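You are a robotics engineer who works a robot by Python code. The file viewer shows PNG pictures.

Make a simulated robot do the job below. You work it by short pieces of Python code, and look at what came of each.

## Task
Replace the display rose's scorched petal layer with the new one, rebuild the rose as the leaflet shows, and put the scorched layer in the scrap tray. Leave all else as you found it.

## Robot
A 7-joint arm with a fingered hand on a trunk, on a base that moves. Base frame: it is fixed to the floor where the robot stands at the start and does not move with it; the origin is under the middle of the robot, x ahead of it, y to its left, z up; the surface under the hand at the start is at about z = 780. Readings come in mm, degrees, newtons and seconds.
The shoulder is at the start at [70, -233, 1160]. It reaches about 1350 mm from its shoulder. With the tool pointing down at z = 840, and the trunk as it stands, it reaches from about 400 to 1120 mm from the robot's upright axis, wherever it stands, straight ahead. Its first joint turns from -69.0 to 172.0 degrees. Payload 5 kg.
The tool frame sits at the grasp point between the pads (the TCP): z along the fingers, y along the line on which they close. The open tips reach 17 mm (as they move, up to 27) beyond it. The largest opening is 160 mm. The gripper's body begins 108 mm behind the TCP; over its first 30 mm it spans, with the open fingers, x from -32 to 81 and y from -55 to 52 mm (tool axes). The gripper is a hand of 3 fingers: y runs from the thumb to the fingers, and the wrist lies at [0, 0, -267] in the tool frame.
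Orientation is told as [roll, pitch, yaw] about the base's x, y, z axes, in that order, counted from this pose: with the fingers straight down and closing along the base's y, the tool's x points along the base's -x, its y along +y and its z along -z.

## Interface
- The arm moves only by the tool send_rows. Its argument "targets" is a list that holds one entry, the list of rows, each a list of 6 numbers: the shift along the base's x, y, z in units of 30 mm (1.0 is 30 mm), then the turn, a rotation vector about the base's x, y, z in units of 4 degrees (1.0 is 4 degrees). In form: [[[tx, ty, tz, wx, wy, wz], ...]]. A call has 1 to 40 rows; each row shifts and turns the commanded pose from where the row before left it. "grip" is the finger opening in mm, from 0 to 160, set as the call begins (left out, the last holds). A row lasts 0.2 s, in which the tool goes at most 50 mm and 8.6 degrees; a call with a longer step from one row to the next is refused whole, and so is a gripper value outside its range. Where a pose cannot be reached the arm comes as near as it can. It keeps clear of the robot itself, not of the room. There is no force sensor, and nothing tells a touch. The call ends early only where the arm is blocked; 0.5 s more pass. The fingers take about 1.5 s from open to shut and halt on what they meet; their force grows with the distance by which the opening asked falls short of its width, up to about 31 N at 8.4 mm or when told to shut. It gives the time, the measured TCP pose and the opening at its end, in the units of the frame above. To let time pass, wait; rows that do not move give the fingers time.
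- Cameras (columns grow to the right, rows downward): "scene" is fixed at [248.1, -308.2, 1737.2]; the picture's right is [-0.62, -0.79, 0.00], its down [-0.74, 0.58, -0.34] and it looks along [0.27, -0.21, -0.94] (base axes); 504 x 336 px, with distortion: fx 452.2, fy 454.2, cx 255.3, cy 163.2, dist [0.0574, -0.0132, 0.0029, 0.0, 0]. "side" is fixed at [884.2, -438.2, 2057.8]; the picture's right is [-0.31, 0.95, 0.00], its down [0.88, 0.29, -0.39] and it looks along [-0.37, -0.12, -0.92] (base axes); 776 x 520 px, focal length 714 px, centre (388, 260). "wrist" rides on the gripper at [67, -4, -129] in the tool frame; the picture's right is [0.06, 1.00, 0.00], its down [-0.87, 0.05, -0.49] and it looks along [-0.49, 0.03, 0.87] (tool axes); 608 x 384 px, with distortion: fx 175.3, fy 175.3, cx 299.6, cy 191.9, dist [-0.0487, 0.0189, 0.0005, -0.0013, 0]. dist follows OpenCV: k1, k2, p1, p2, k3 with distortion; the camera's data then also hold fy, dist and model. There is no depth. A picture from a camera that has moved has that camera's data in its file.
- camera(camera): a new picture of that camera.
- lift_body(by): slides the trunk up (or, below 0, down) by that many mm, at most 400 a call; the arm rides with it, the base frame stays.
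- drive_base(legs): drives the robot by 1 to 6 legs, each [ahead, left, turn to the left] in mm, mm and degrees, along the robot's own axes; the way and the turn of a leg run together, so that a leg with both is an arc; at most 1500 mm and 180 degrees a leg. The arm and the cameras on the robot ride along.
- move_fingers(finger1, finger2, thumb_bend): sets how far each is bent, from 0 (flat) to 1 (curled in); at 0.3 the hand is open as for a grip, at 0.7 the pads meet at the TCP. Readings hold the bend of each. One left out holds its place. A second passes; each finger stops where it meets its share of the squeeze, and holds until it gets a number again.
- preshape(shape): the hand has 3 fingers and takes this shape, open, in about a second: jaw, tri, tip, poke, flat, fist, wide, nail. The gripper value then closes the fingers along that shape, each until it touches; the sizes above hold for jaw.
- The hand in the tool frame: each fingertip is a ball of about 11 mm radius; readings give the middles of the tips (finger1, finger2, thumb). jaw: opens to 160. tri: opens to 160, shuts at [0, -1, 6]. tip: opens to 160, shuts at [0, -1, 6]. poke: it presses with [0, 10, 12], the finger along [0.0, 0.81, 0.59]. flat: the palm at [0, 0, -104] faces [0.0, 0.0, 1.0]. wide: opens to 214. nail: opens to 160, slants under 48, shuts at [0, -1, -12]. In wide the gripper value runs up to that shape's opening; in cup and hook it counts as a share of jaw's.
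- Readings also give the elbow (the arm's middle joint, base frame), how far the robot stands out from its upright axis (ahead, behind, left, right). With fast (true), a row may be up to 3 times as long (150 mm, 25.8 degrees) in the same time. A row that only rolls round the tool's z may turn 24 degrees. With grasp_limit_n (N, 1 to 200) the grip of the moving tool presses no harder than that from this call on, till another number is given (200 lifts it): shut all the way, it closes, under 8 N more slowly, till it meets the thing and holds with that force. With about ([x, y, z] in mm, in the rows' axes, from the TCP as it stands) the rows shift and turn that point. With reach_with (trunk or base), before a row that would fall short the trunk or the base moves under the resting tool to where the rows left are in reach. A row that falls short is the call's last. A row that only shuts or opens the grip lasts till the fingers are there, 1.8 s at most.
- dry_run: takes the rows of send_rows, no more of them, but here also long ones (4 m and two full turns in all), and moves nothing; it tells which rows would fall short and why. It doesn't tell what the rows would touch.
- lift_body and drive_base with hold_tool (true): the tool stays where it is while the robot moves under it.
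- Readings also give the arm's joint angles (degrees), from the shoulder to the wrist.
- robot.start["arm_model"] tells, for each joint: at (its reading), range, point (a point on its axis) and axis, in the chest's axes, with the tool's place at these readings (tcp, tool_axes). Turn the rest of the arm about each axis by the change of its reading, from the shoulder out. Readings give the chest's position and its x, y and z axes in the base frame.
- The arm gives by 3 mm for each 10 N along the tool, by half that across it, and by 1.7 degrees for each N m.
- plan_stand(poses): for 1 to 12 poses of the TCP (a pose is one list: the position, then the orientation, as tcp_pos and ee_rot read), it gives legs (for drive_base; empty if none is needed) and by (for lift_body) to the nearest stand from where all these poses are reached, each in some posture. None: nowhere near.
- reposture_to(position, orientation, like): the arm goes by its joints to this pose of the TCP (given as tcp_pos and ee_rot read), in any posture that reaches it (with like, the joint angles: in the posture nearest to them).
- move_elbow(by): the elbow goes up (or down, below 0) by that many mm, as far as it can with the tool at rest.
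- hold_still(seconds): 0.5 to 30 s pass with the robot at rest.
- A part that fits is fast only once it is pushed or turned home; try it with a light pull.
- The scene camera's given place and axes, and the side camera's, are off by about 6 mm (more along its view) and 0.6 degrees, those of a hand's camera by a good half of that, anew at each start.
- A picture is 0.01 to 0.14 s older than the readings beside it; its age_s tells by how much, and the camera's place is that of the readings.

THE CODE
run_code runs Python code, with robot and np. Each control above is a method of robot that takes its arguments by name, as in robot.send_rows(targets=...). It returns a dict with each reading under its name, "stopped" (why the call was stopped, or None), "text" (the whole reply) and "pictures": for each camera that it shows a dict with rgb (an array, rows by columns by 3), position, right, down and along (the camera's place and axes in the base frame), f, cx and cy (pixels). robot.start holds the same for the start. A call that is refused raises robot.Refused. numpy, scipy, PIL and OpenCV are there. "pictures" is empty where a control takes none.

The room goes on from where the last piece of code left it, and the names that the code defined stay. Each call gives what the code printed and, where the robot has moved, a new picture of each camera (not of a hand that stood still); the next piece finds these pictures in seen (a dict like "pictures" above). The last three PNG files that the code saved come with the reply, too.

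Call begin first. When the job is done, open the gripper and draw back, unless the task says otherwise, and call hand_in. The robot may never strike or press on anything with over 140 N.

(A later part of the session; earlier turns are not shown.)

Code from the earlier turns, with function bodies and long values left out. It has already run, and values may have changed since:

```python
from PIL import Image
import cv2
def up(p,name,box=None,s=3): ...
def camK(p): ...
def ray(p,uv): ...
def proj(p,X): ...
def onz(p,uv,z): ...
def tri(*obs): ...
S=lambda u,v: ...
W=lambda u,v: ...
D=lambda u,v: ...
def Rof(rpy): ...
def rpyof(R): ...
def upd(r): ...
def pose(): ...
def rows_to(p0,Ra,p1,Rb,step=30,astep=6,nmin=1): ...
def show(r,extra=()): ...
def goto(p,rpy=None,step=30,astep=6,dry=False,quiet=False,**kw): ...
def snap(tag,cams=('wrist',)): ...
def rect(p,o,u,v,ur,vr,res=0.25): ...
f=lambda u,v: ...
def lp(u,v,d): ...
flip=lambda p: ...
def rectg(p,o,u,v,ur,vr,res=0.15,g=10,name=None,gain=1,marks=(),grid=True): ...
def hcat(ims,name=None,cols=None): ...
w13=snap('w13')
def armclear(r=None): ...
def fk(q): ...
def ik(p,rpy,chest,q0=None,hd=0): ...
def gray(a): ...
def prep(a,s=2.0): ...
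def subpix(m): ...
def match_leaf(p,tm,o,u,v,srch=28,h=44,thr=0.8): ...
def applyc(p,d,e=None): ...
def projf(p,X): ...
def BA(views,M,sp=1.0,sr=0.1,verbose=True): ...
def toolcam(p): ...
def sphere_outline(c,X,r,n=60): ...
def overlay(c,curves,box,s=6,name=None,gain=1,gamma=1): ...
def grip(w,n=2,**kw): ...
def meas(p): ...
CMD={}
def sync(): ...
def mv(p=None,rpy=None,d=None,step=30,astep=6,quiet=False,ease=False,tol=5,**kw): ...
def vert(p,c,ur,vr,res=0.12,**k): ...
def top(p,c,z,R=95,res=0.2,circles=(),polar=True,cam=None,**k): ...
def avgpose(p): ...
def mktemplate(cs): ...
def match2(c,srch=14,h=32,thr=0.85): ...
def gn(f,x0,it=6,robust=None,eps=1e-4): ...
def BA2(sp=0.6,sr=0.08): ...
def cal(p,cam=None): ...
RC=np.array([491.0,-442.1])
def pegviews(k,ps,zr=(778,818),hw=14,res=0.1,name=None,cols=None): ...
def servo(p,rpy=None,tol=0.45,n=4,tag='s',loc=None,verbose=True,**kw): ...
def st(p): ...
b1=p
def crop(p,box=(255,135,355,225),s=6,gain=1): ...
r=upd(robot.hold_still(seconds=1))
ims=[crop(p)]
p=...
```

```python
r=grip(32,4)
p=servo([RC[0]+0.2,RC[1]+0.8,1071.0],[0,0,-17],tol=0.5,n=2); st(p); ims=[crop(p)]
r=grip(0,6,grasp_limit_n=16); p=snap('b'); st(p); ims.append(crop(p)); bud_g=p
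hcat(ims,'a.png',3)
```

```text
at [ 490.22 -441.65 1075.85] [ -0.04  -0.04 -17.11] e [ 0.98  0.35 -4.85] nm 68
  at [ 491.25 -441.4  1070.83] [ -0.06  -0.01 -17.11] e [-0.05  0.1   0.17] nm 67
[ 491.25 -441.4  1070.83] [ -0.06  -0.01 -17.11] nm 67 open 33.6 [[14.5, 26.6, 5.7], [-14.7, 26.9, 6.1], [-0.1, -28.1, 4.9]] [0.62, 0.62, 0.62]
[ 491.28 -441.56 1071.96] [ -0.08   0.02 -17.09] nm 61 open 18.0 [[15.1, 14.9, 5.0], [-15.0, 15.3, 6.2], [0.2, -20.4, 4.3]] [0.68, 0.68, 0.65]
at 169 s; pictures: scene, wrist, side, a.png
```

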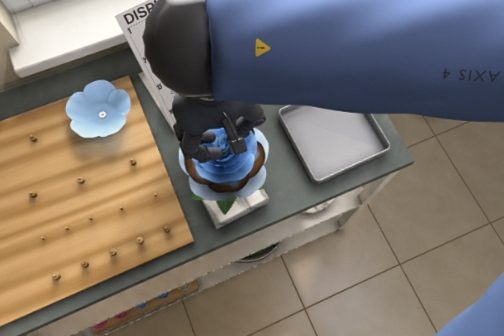

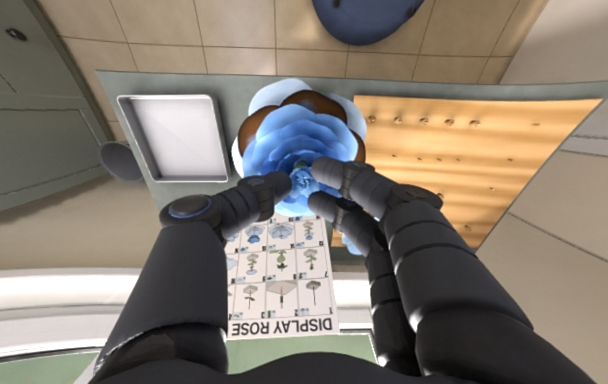

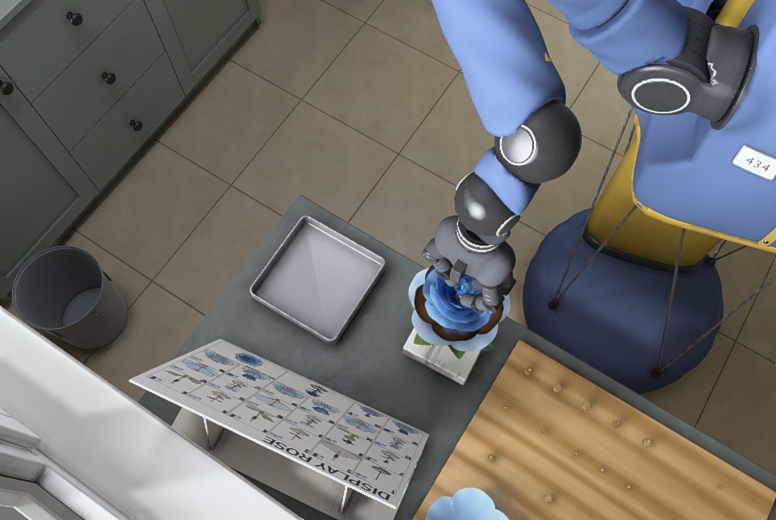

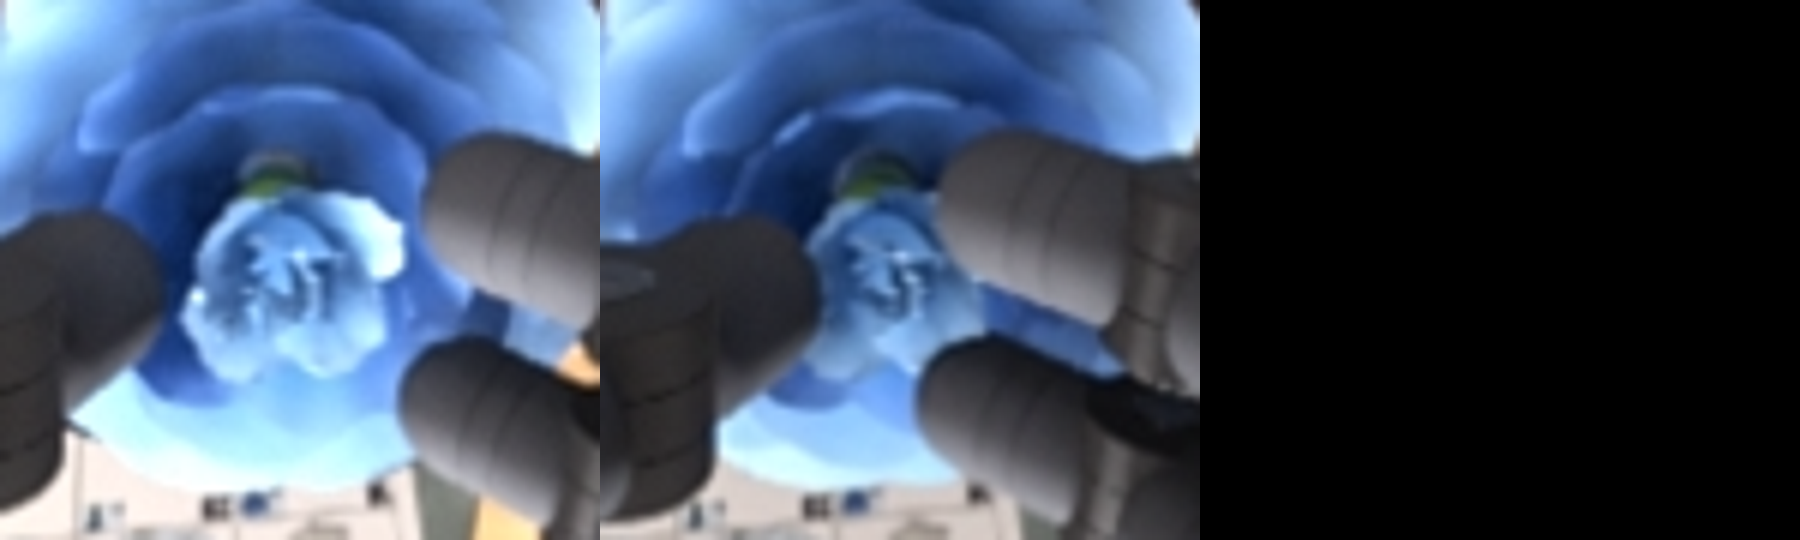

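```python
def track(p0,p1,box,s=6):
    a=gray(p0['rgb'])[box[1]:box[3],box[0]:box[2]]; b=gray(p1['rgb'])[box[1]-s:box[3]+s,box[0]-s:box[2]+s]
    a=cv2.resize(a,None,fx=4,fy=4,interpolation=cv2.INTER_CUBIC);b=cv2.resize(b,None,fx=4,fy=4,interpolation=cv2.INTER_CUBIC)
    r=subpix(cv2.matchTemplate(b,a,cv2.TM_CCOEFF_NORMED))
    return None if r is None else np.array([r[0]/4-s,r[1]/4-s,r[2]])
BB=(295,170,313,190)
ims=[crop(p)]
for dz in [2,2]:
    mv(d=[0,0,dz],step=1.5,quiet=True); p=snap('b'); st(p); ims.append(crop(p)); print(CMD['p'],track(bud_g,p,BB))
hcat(ims,'a.png',3)
```

```text
[ 491.02 -440.6  1074.15] [ -0.05  -0.06 -17.1 ] nm 58 open 13.0 [[15.3, 11.4, 5.4], [-15.2, 11.1, 6.0], [0.1, -15.1, 1.9]] [0.7, 0.7, 0.67]
[ 491.04 -440.14 1073.74] [-0.29 -1.21  0.4 ]
[ 491.74 -441.25 1074.67] [ -0.03  -0.01 -17.16] nm 55 open 11.6 [[15.3, 11.4, 5.4], [-15.2, 11.1, 6.0], [-0.3, -12.4, 1.6]] [0.7, 0.7, 0.67]
[ 491.04 -440.14 1075.74] [-0.06 -1.37  0.37]
at 171 s; pictures: scene, wrist, side, a.png
```

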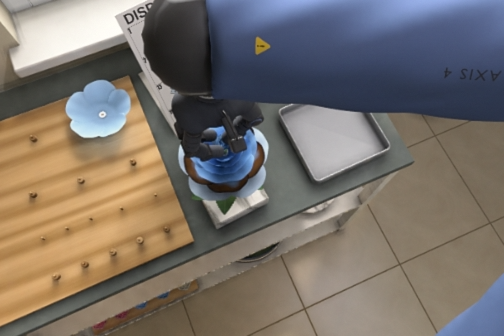

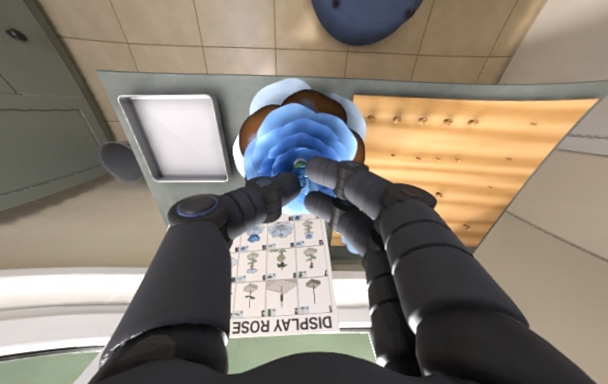

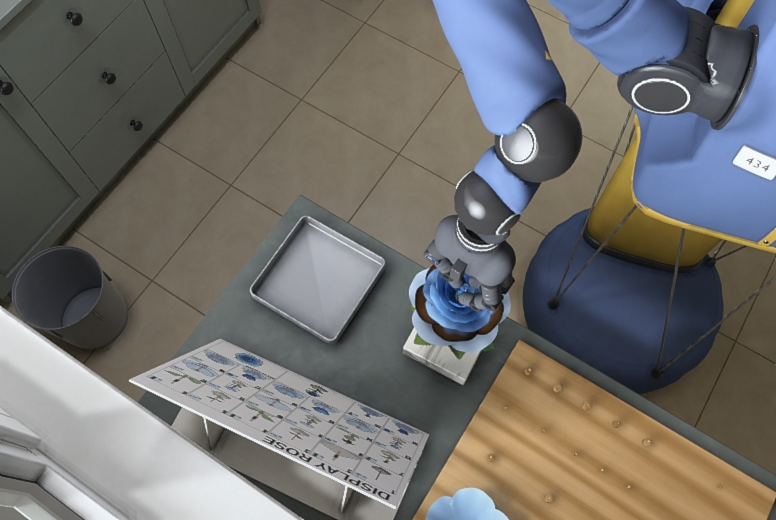

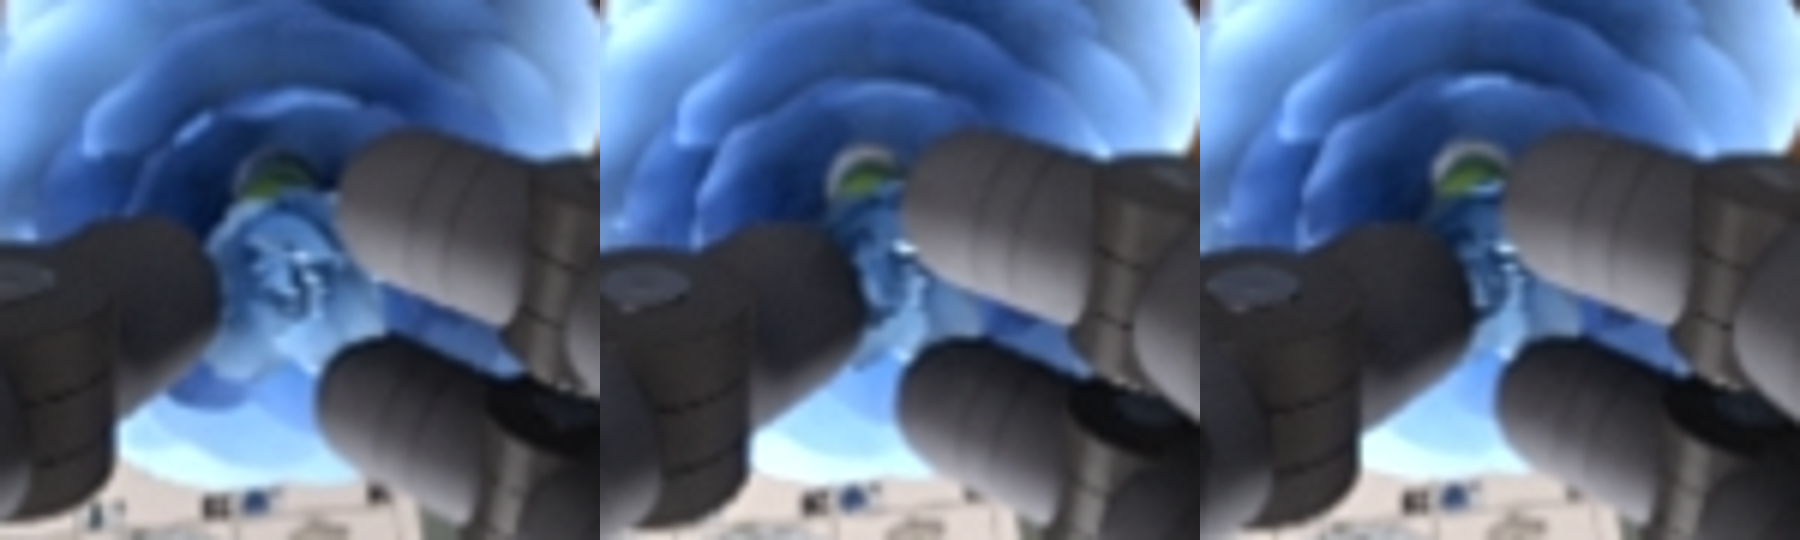

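```python
pp=snap('z',('side','scene','wrist'))
hcat([crop(pp['side'],(415,235,520,340),8,1.3),crop(pp['scene'],(165,100,270,205),8,1.3)],'a.png')
a=(255*(pp['wrist']['rgb']/255.)**0.55).astype(np.uint8); up(a,'b.png',(200,130,420,250),7)
```

```text
at 171 s; pictures: a.png, b.png
```

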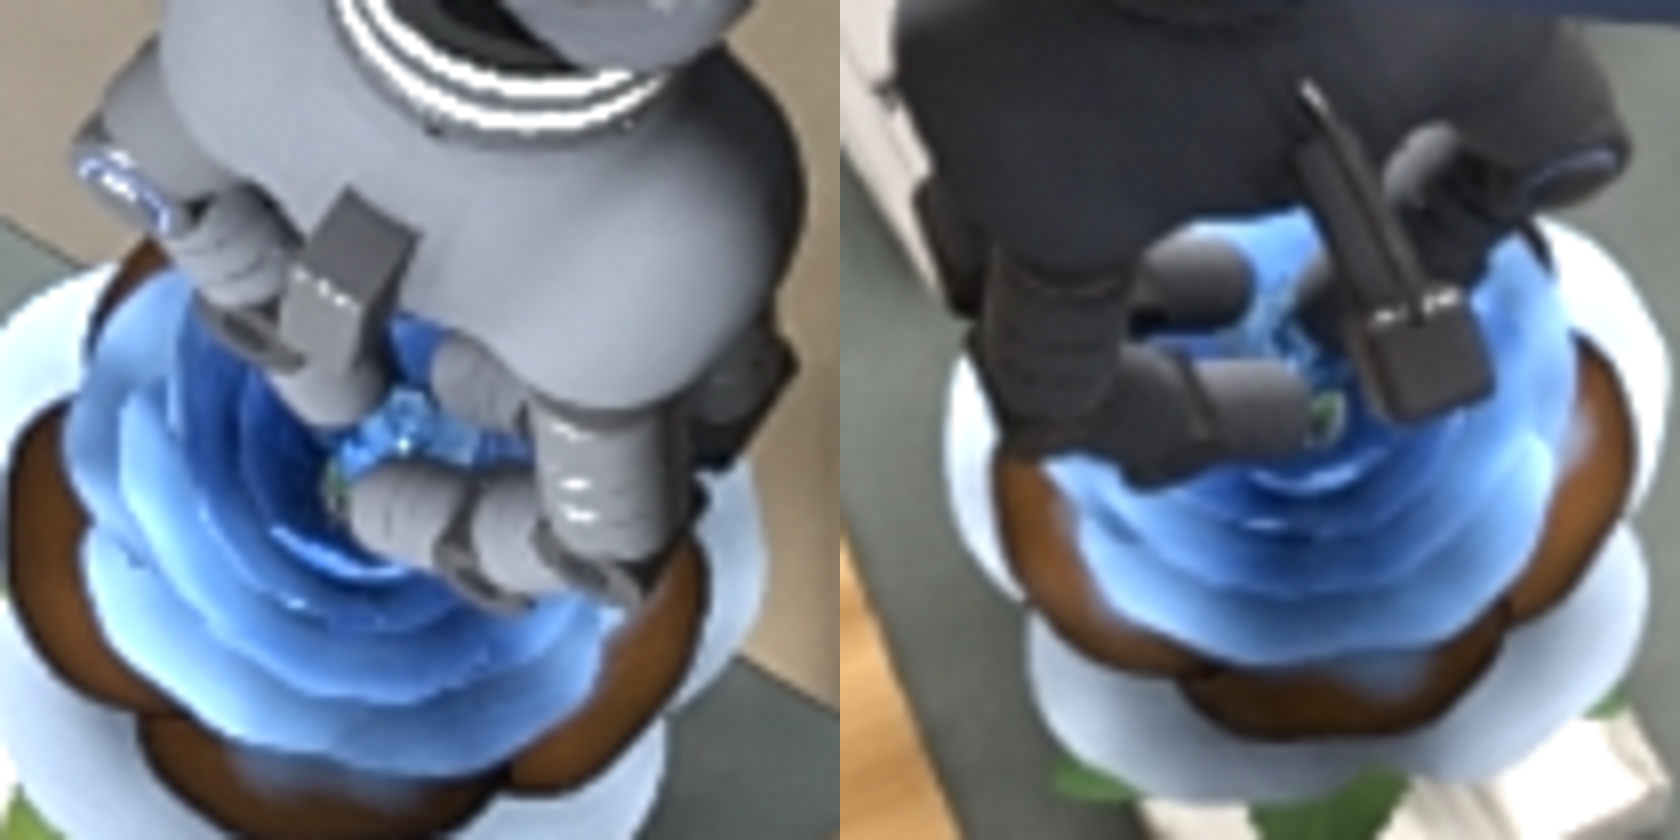

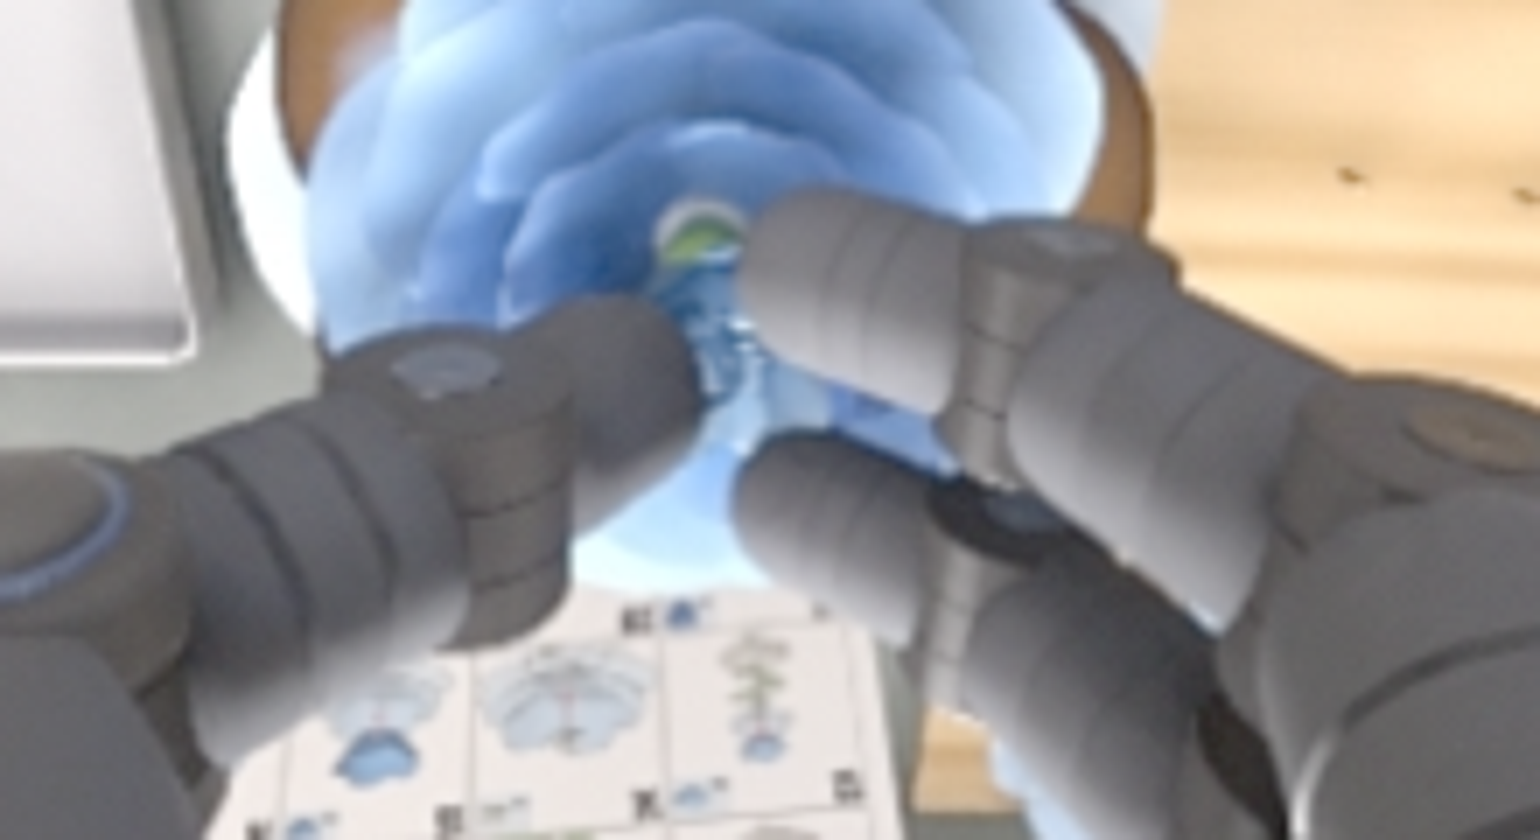

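```python
mv(d=[0,0,3],quiet=True)
r=grip(40,4)
mv(d=[0,0,30],step=10,quiet=True)
mv([550,-442,1108],[0,0,0],grip=150)
p=snap('ov1'); ov1=p; st(p)
hcat([top(w13,RC,1045,70,0.16,circles=(27,)),top(p,RC,1045,70,0.16,circles=(27,))],'a.png')
```

```text
t 175.1 cmd [ 550. -442. 1108.] err [-1.4 -2.4 -1.2] [0.3 0.2 0.1] open 135.5 J [-6.9, 133.9, 18.4, 123.7, -68.0, 39.4, 51.7]
[ 548.62 -443.32 1107.33] [0.25 0.09 0.06] nm 75 open 135.5 [[14.7, 83.1, 5.9], [-14.6, 83.4, 6.5], [-0.5, -85.1, 4.8]] [0.34, 0.34, 0.36]
at 175 s; pictures: scene, wrist, side, a.png
```

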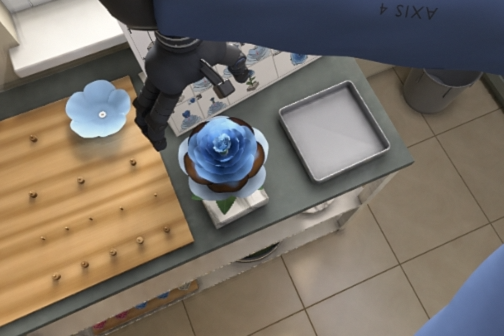

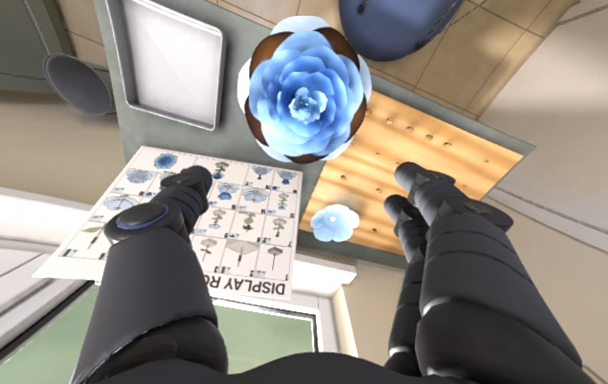

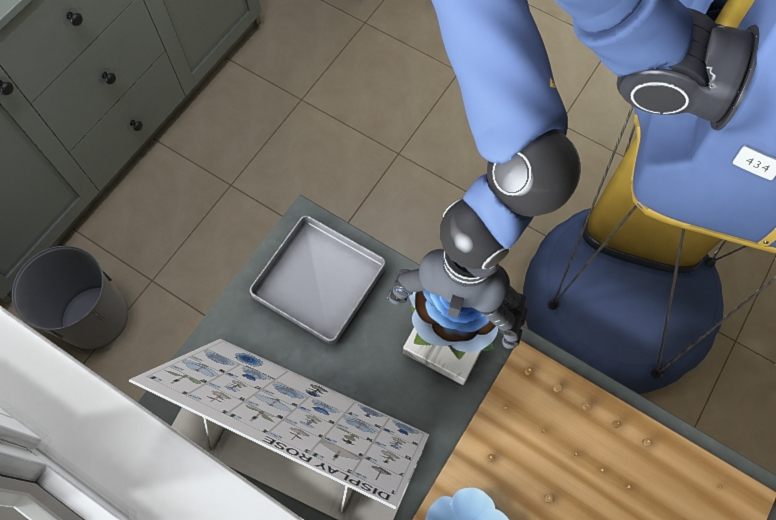

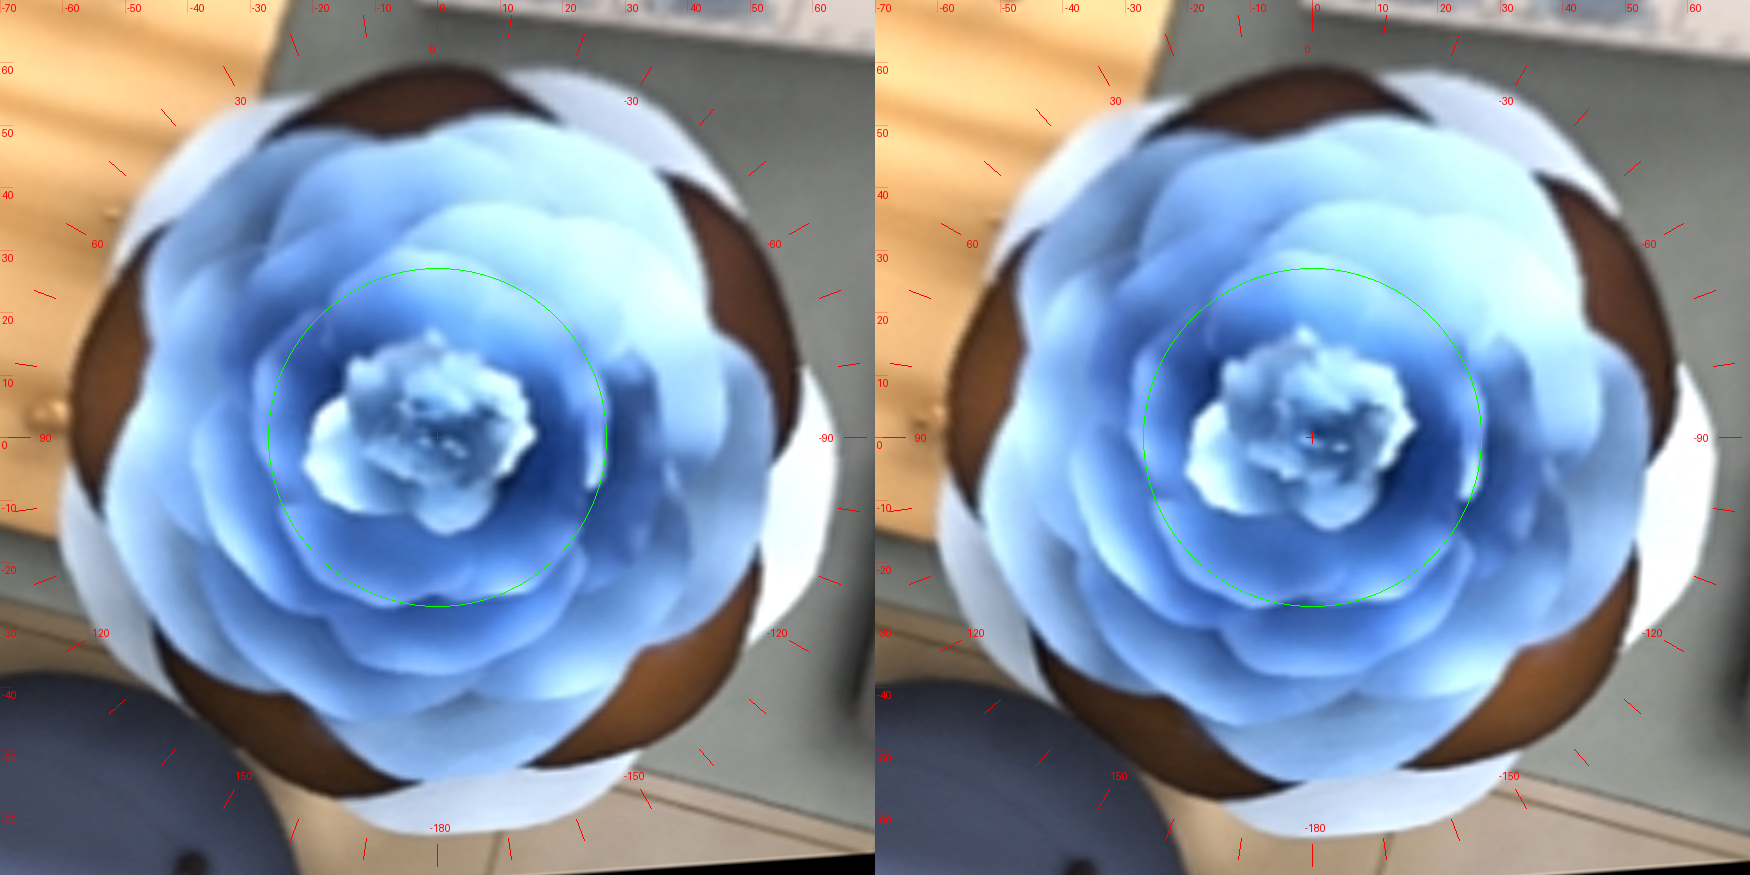

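```python
PSI=-13.
def ty(psi): return np.array([-np.sin(np.radians(psi)),np.cos(np.radians(psi))])
G=RC-3*ty(PSI)
mv([*G,1100],[0,0,PSI],grip=140)
r=grip(140,3); 
mv([*G,1060],step=15)
p=servo([*G,1045],[0,0,PSI]); st(p); s0=p
ims=[crop(p,(180,70,430,260),3)]
for z in [1035,1031]:
    mv(d=[0,0,z-cal(p)['T'][2]],step=5,quiet=True); p=snap('g'); st(p); ims.append(crop(p,(180,70,430,260),3))
hcat(ims,'a.png',2)
```

```text
t 176.3 cmd [ 490.33 -445.02 1100.  ] err [ 0.07  0.42 -1.6 ] [-0.02 -0.1  -0.2 ] open 139.1 J [-0.5, 129.9, 16.7, 130.6, -70.8, 38.4, 66.9]
t 178.0 cmd [ 490.33 -445.02 1060.  ] err [ 1.57 -1.88 -0.2 ] [ 0.36  0.22 -0.1 ] open 137.3 J [-2.8, 128.0, 15.5, 132.3, -69.2, 34.5, 68.1]
  at [ 491.23 -446.71 1058.78] [  0.29   0.36 -13.12] e [ -0.91   1.68 -13.78] nm 73
  at [ 490.66 -444.76 1045.43] [  0.07   0.03 -13.14] e [-0.33 -0.26 -0.43] nm 63
[ 490.66 -444.76 1045.43] [  0.07   0.03 -13.14] nm 63 open 137.3 [[14.6, 80.0, 6.1], [-14.5, 79.9, 5.5], [-0.3, -82.2, 4.9]] [0.35, 0.35, 0.36]
[ 489.79 -444.67 1035.32] [  0.19   0.01 -13.09] nm 58 open 137.3 [[14.6, 80.0, 6.1], [-14.5, 79.9, 5.5], [-0.3, -82.2, 4.9]] [0.35, 0.35, 0.36]
[ 490.21 -444.08 1031.09] [  0.16  -0.06 -13.1 ] nm 55 open 137.3 [[14.6, 80.0, 6.1], [-14.5, 79.9, 5.5], [-0.3, -82.2, 4.9]] [0.35, 0.35, 0.36]
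at 180 s; pictures: scene, wrist, side, a.png
```

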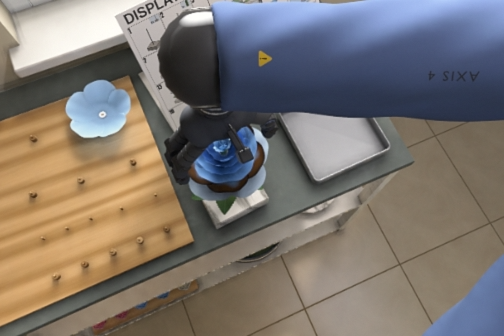

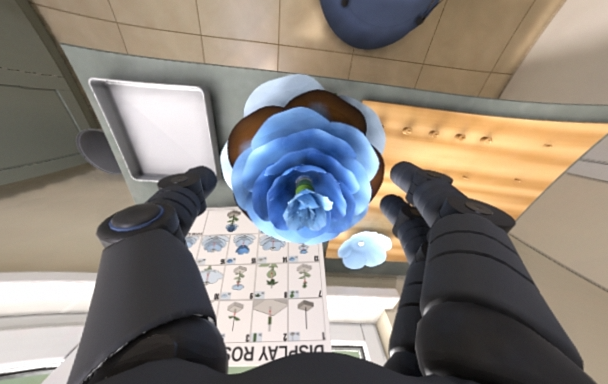

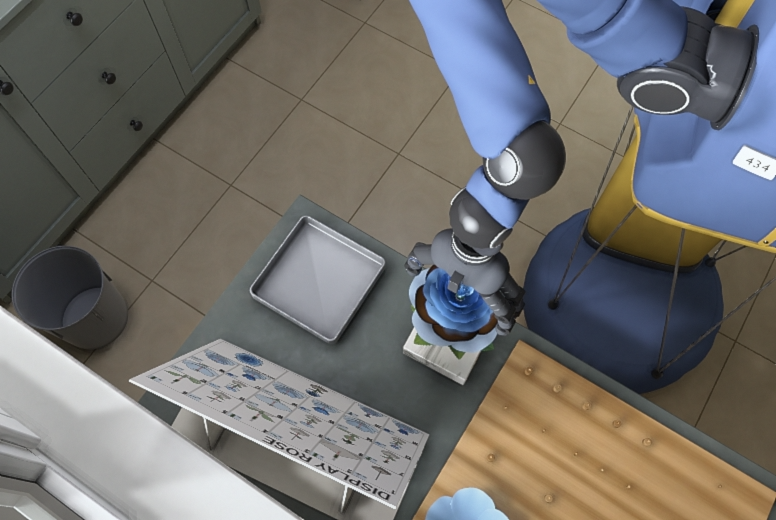

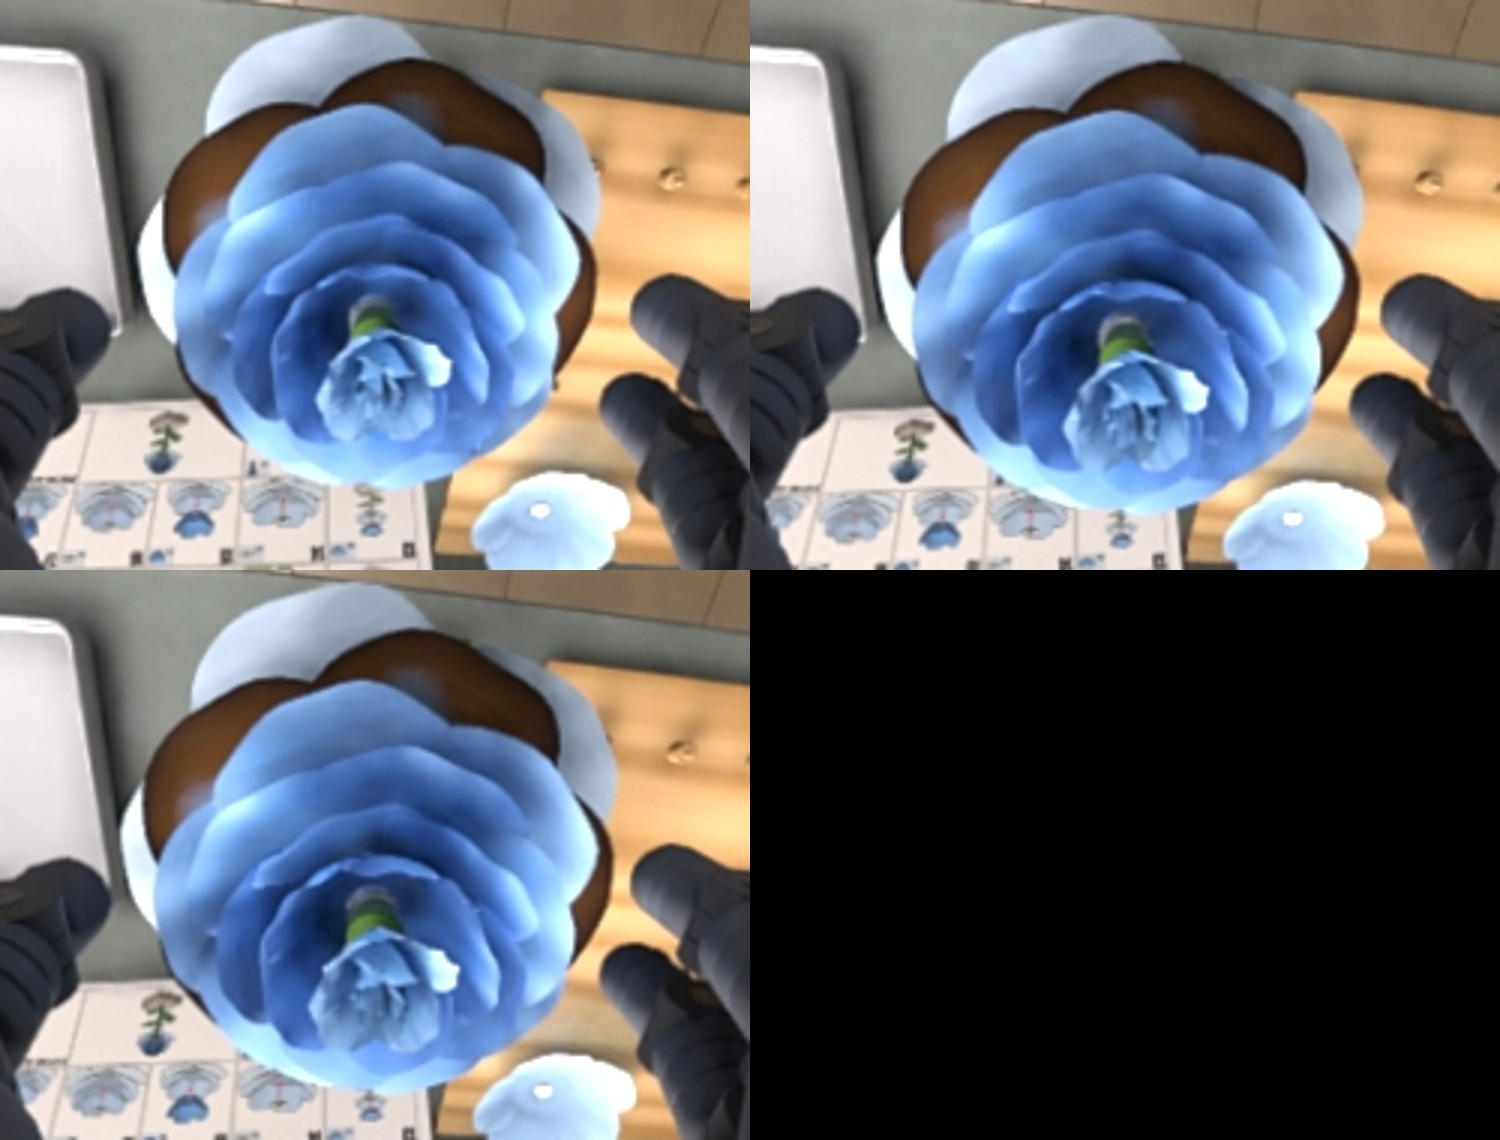

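```python
def diffim(a,b,box,s=3,k=4):
    d=np.abs(cv2.GaussianBlur(gray(a['rgb'])/gray(a['rgb']).mean()-gray(b['rgb'])/gray(b['rgb']).mean(),(0,0),0.7))*128*k
    o=(b['rgb']*0.55).astype(float); o[...,0]+=d; return crop({'rgb':np.clip(o,0,255).astype(np.uint8)},box,s)
p=servo([*G,1028.3],[0,0,PSI],tol=0.5,n=2); st(p); g0=p
ims=[];GB=(190,70,420,260)
for w in [130,126,122,118]:
    r=grip(w,3,grasp_limit_n=4); q=snap('g'); st(q); ims.append(diffim(g0,q,GB,3.5))
hcat(ims,'a.png',2)
```

```text
at [ 490.22 -444.08 1031.08] [  0.16  -0.06 -13.1 ] e [ 0.1  -0.94 -2.78] nm 55
  at [ 490.28 -444.82 1028.51] [  0.14  -0.06 -13.08] e [ 0.04 -0.2  -0.21] nm 52
[ 490.28 -444.82 1028.51] [  0.14  -0.06 -13.08] nm 52 open 137.3 [[14.6, 80.0, 6.1], [-14.5, 79.9, 5.5], [-0.3, -82.2, 4.9]] [0.35, 0.35, 0.36]
[ 490.13 -444.77 1028.7 ] [  0.14  -0.06 -13.08] nm 52 open 128.7 [[14.6, 74.7, 6.0], [-14.9, 74.6, 5.7], [-0.1, -77.6, 5.2]] [0.38, 0.38, 0.38]
[ 490.12 -444.75 1028.68] [  0.14  -0.06 -13.08] nm 51 open 126.0 [[14.7, 74.0, 6.3], [-14.7, 74.4, 5.6], [-0.5, -74.5, 4.6]] [0.38, 0.38, 0.39]
[ 490.13 -444.75 1028.69] [  0.14  -0.06 -13.08] nm 51 open 122.2 [[14.9, 71.2, 7.0], [-15.2, 70.7, 6.9], [0.4, -72.2, 4.5]] [0.4, 0.4, 0.4]
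[ 490.13 -444.76 1028.73] [  0.14  -0.06 -13.08] nm 51 open 118.3 [[14.8, 69.6, 5.6], [-14.8, 68.5, 6.1], [-0.4, -70.3, 5.3]] [0.41, 0.41, 0.4]
at 185 s; pictures: scene, wrist, side, a.png
```

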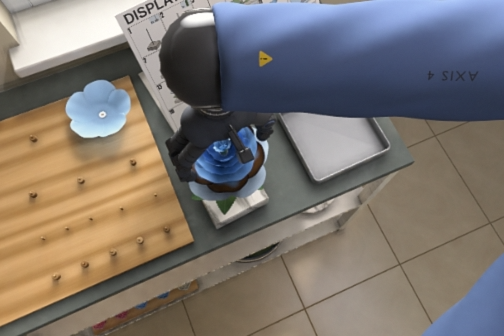

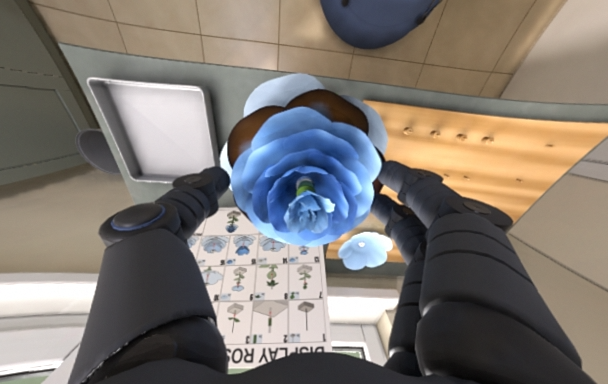

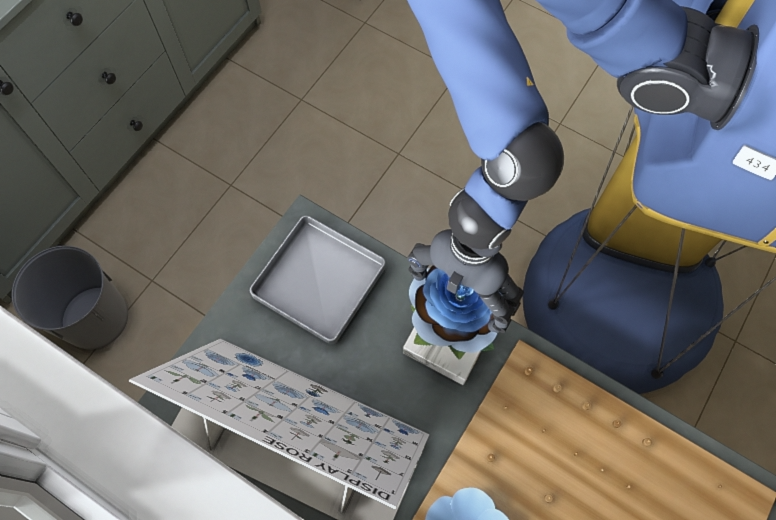

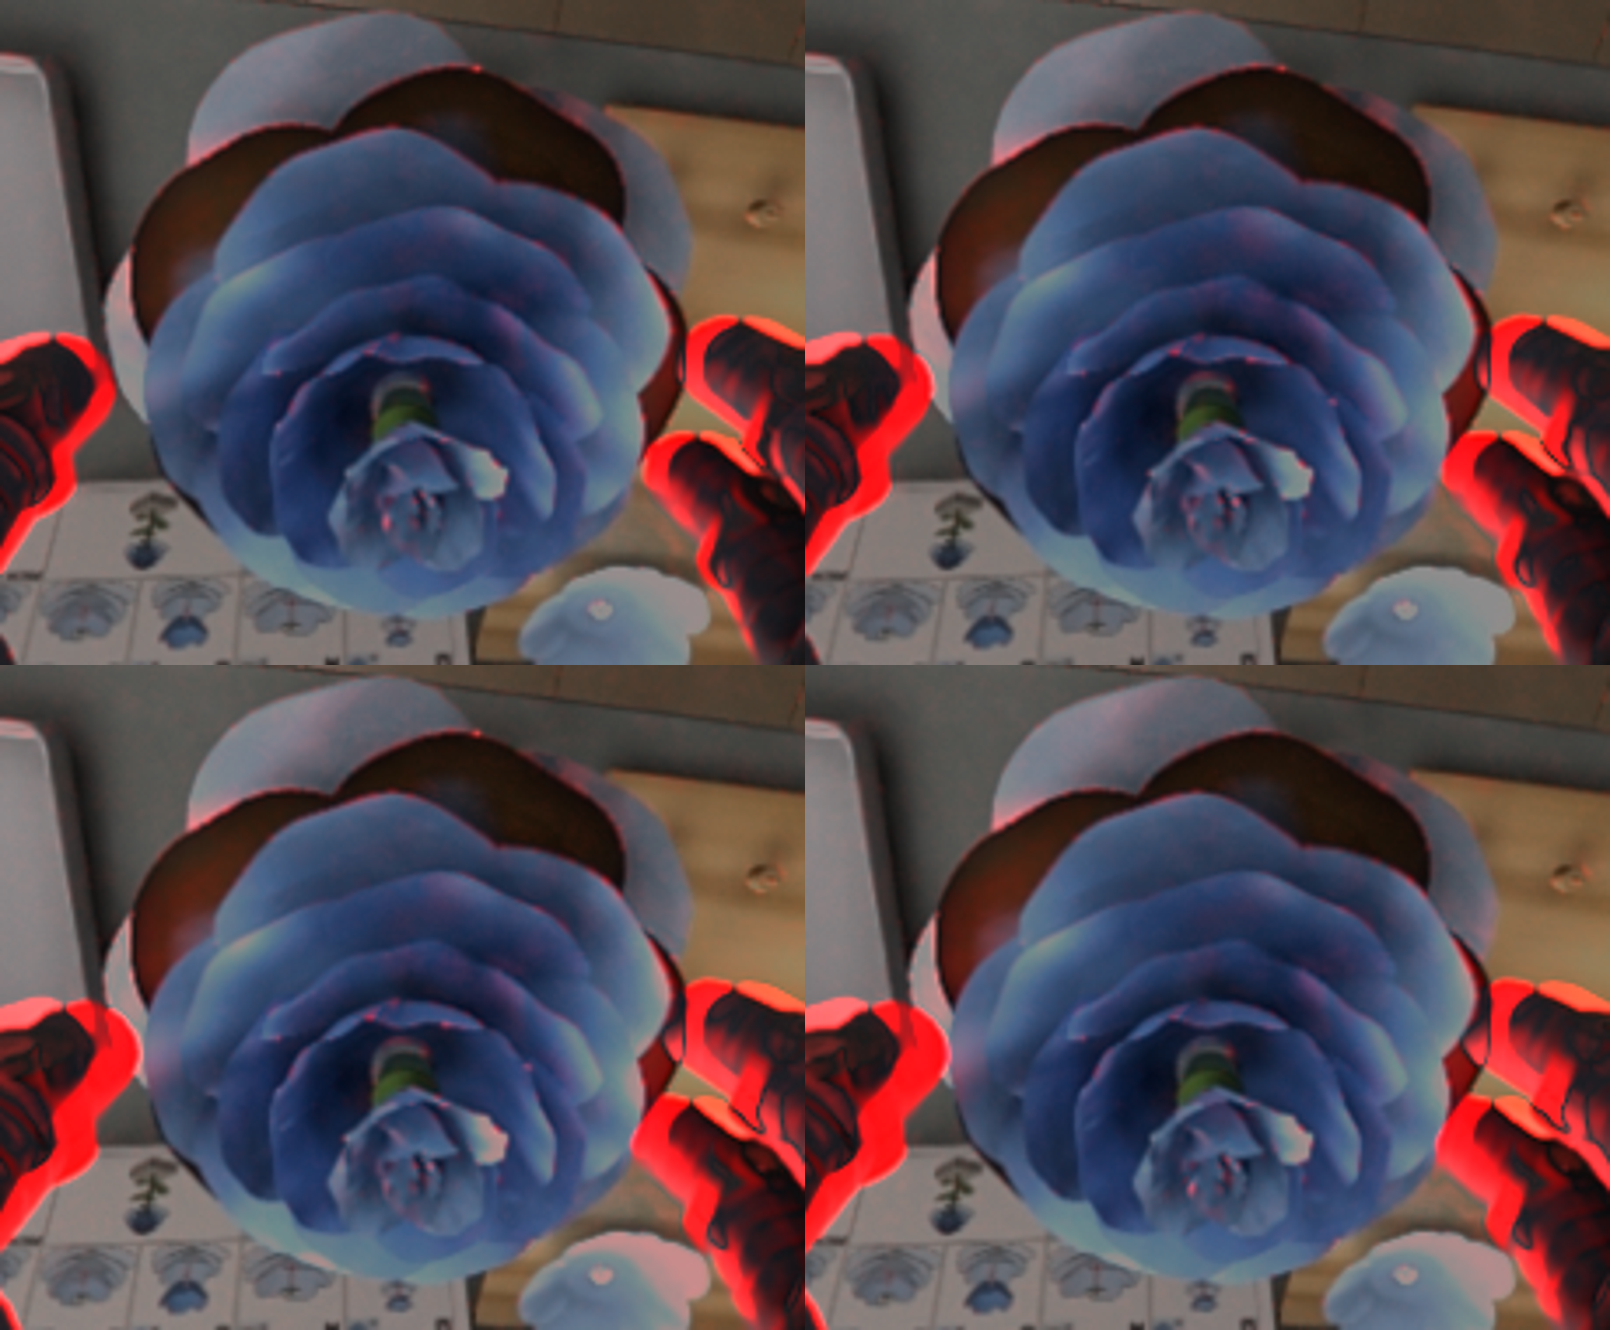

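```python
ims=[];g1=q
for w in [114.5,111,107.5,104]:
    r=grip(w,3,grasp_limit_n=4); q=snap('g'); st(q); ims.append(diffim(g1,q,GB,3.5))
    if r['opening']>w+3: break
hcat(ims,'a.png',2)
```

```text
[ 490.13 -444.73 1028.7 ] [  0.14  -0.06 -13.08] nm 51 open 113.9 [[15.6, 67.9, 5.8], [-15.0, 67.8, 6.3], [-1.2, -68.8, 4.9]] [0.41, 0.41, 0.42]
[ 490.12 -444.73 1028.73] [  0.14  -0.06 -13.08] nm 49 open 110.8 [[15.3, 66.2, 6.0], [-15.4, 66.0, 6.5], [-0.5, -66.2, 5.2]] [0.42, 0.42, 0.42]
[ 490.12 -444.71 1028.76] [  0.14  -0.06 -13.08] nm 46 open 106.7 [[14.9, 63.6, 5.4], [-15.1, 63.6, 5.8], [0.5, -65.7, 5.3]] [0.43, 0.43, 0.43]
[ 490.1 -444.7 1028.6] [  0.14  -0.05 -13.08] nm 47 open 103.2 [[14.9, 62.2, 6.5], [-14.9, 62.9, 6.3], [0.4, -64.2, 4.2]] [0.44, 0.44, 0.44]
at 189 s; pictures: scene, wrist, side, a.png
```

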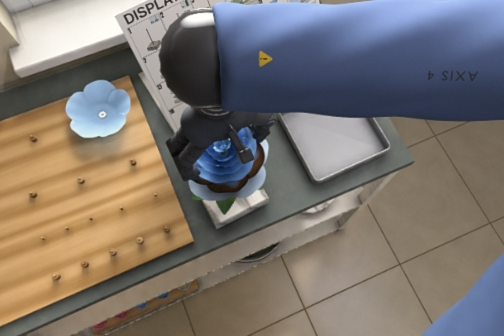

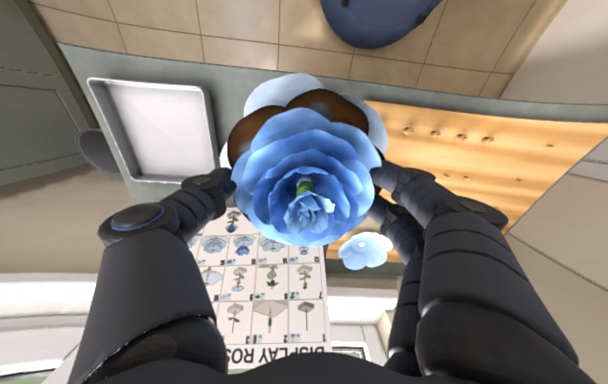

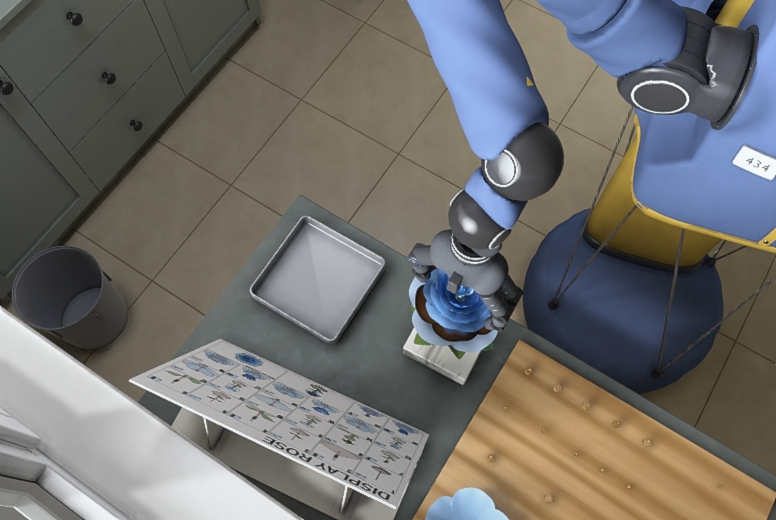

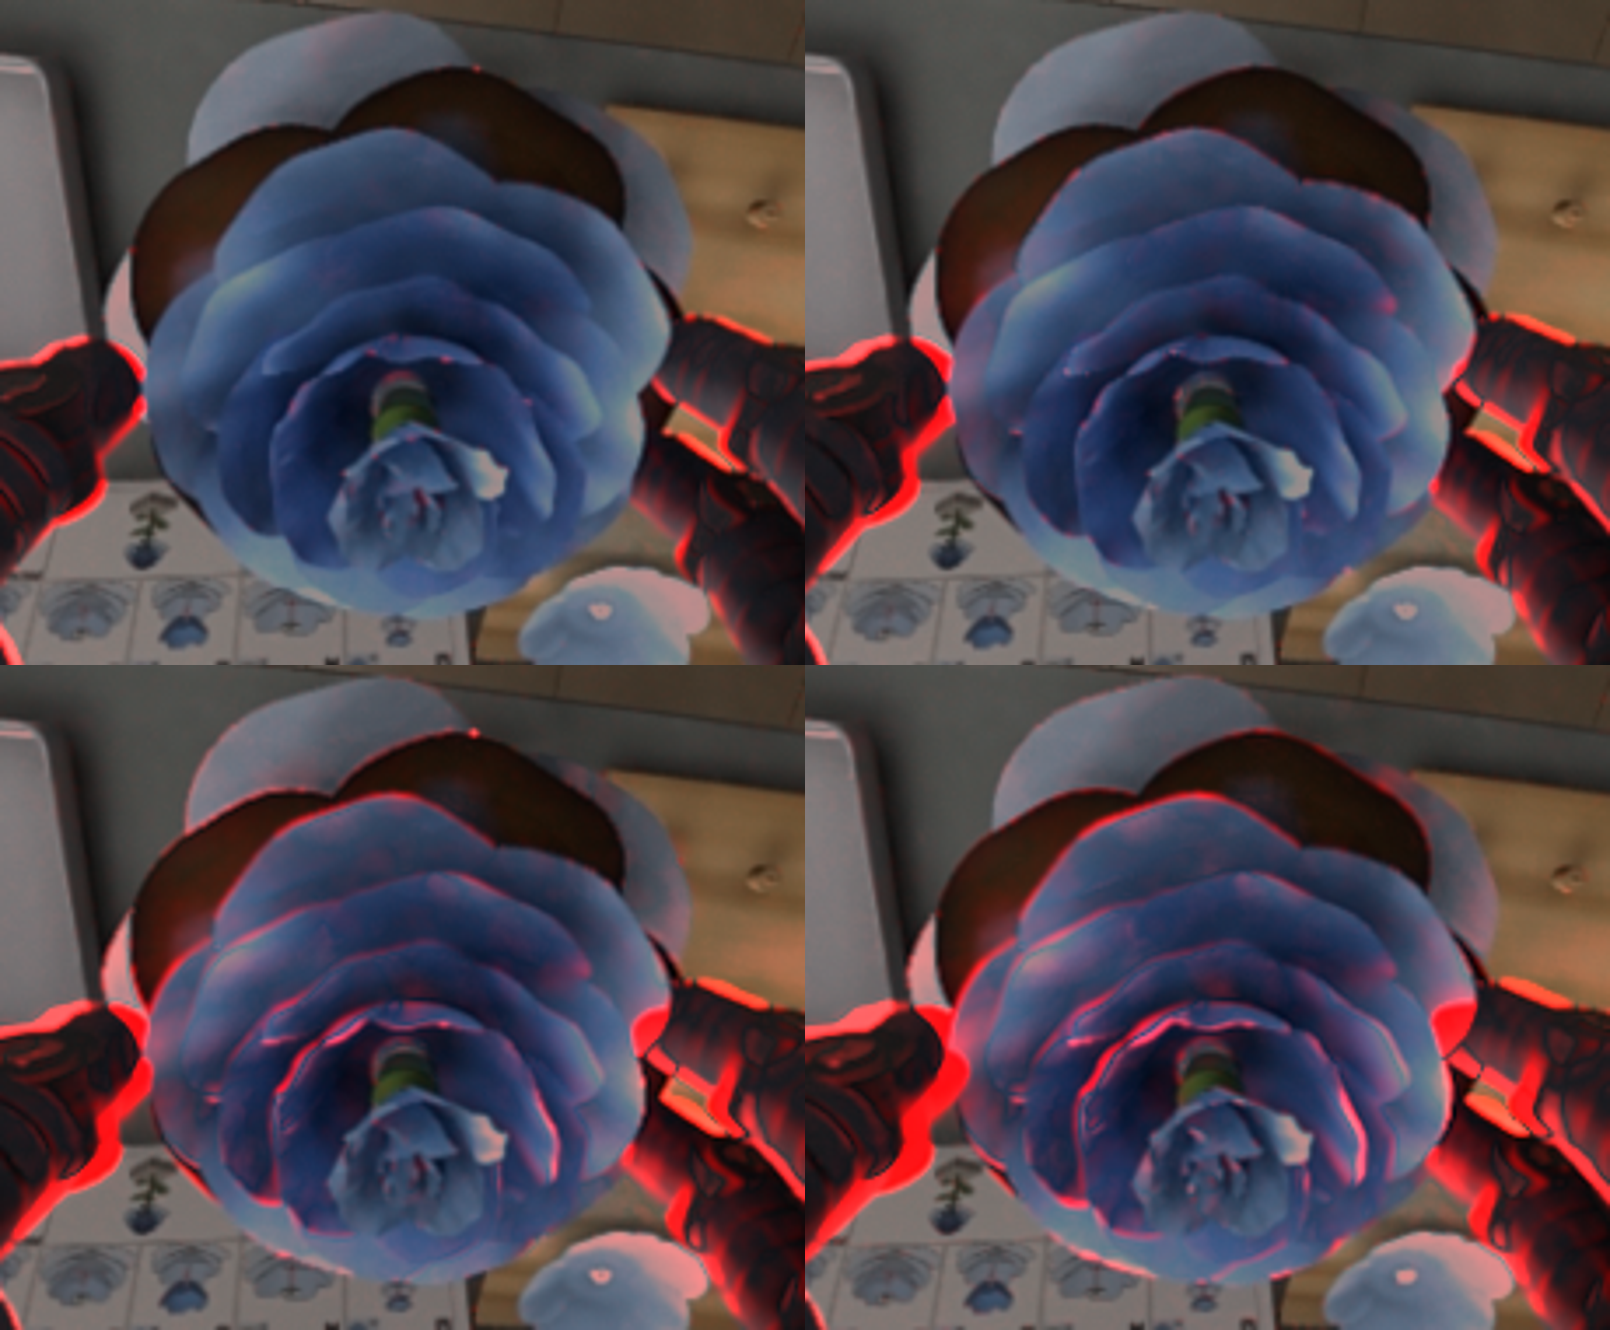

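```python
g2=q
r=grip(0,6,grasp_limit_n=8); q=snap('g'); st(q)
hcat([diffim(g1,q,GB,3.8),crop(q,GB,3.8,1.2)],'a.png',2)
```

```text
[ 490.04 -444.75 1028.67] [  0.14  -0.05 -13.09] nm 44 open 99.5 [[14.9, 60.1, 6.1], [-15.4, 61.0, 6.2], [-0.1, -61.1, 5.1]] [0.45, 0.45, 0.45]
at 190 s; pictures: scene, wrist, side, a.png
```

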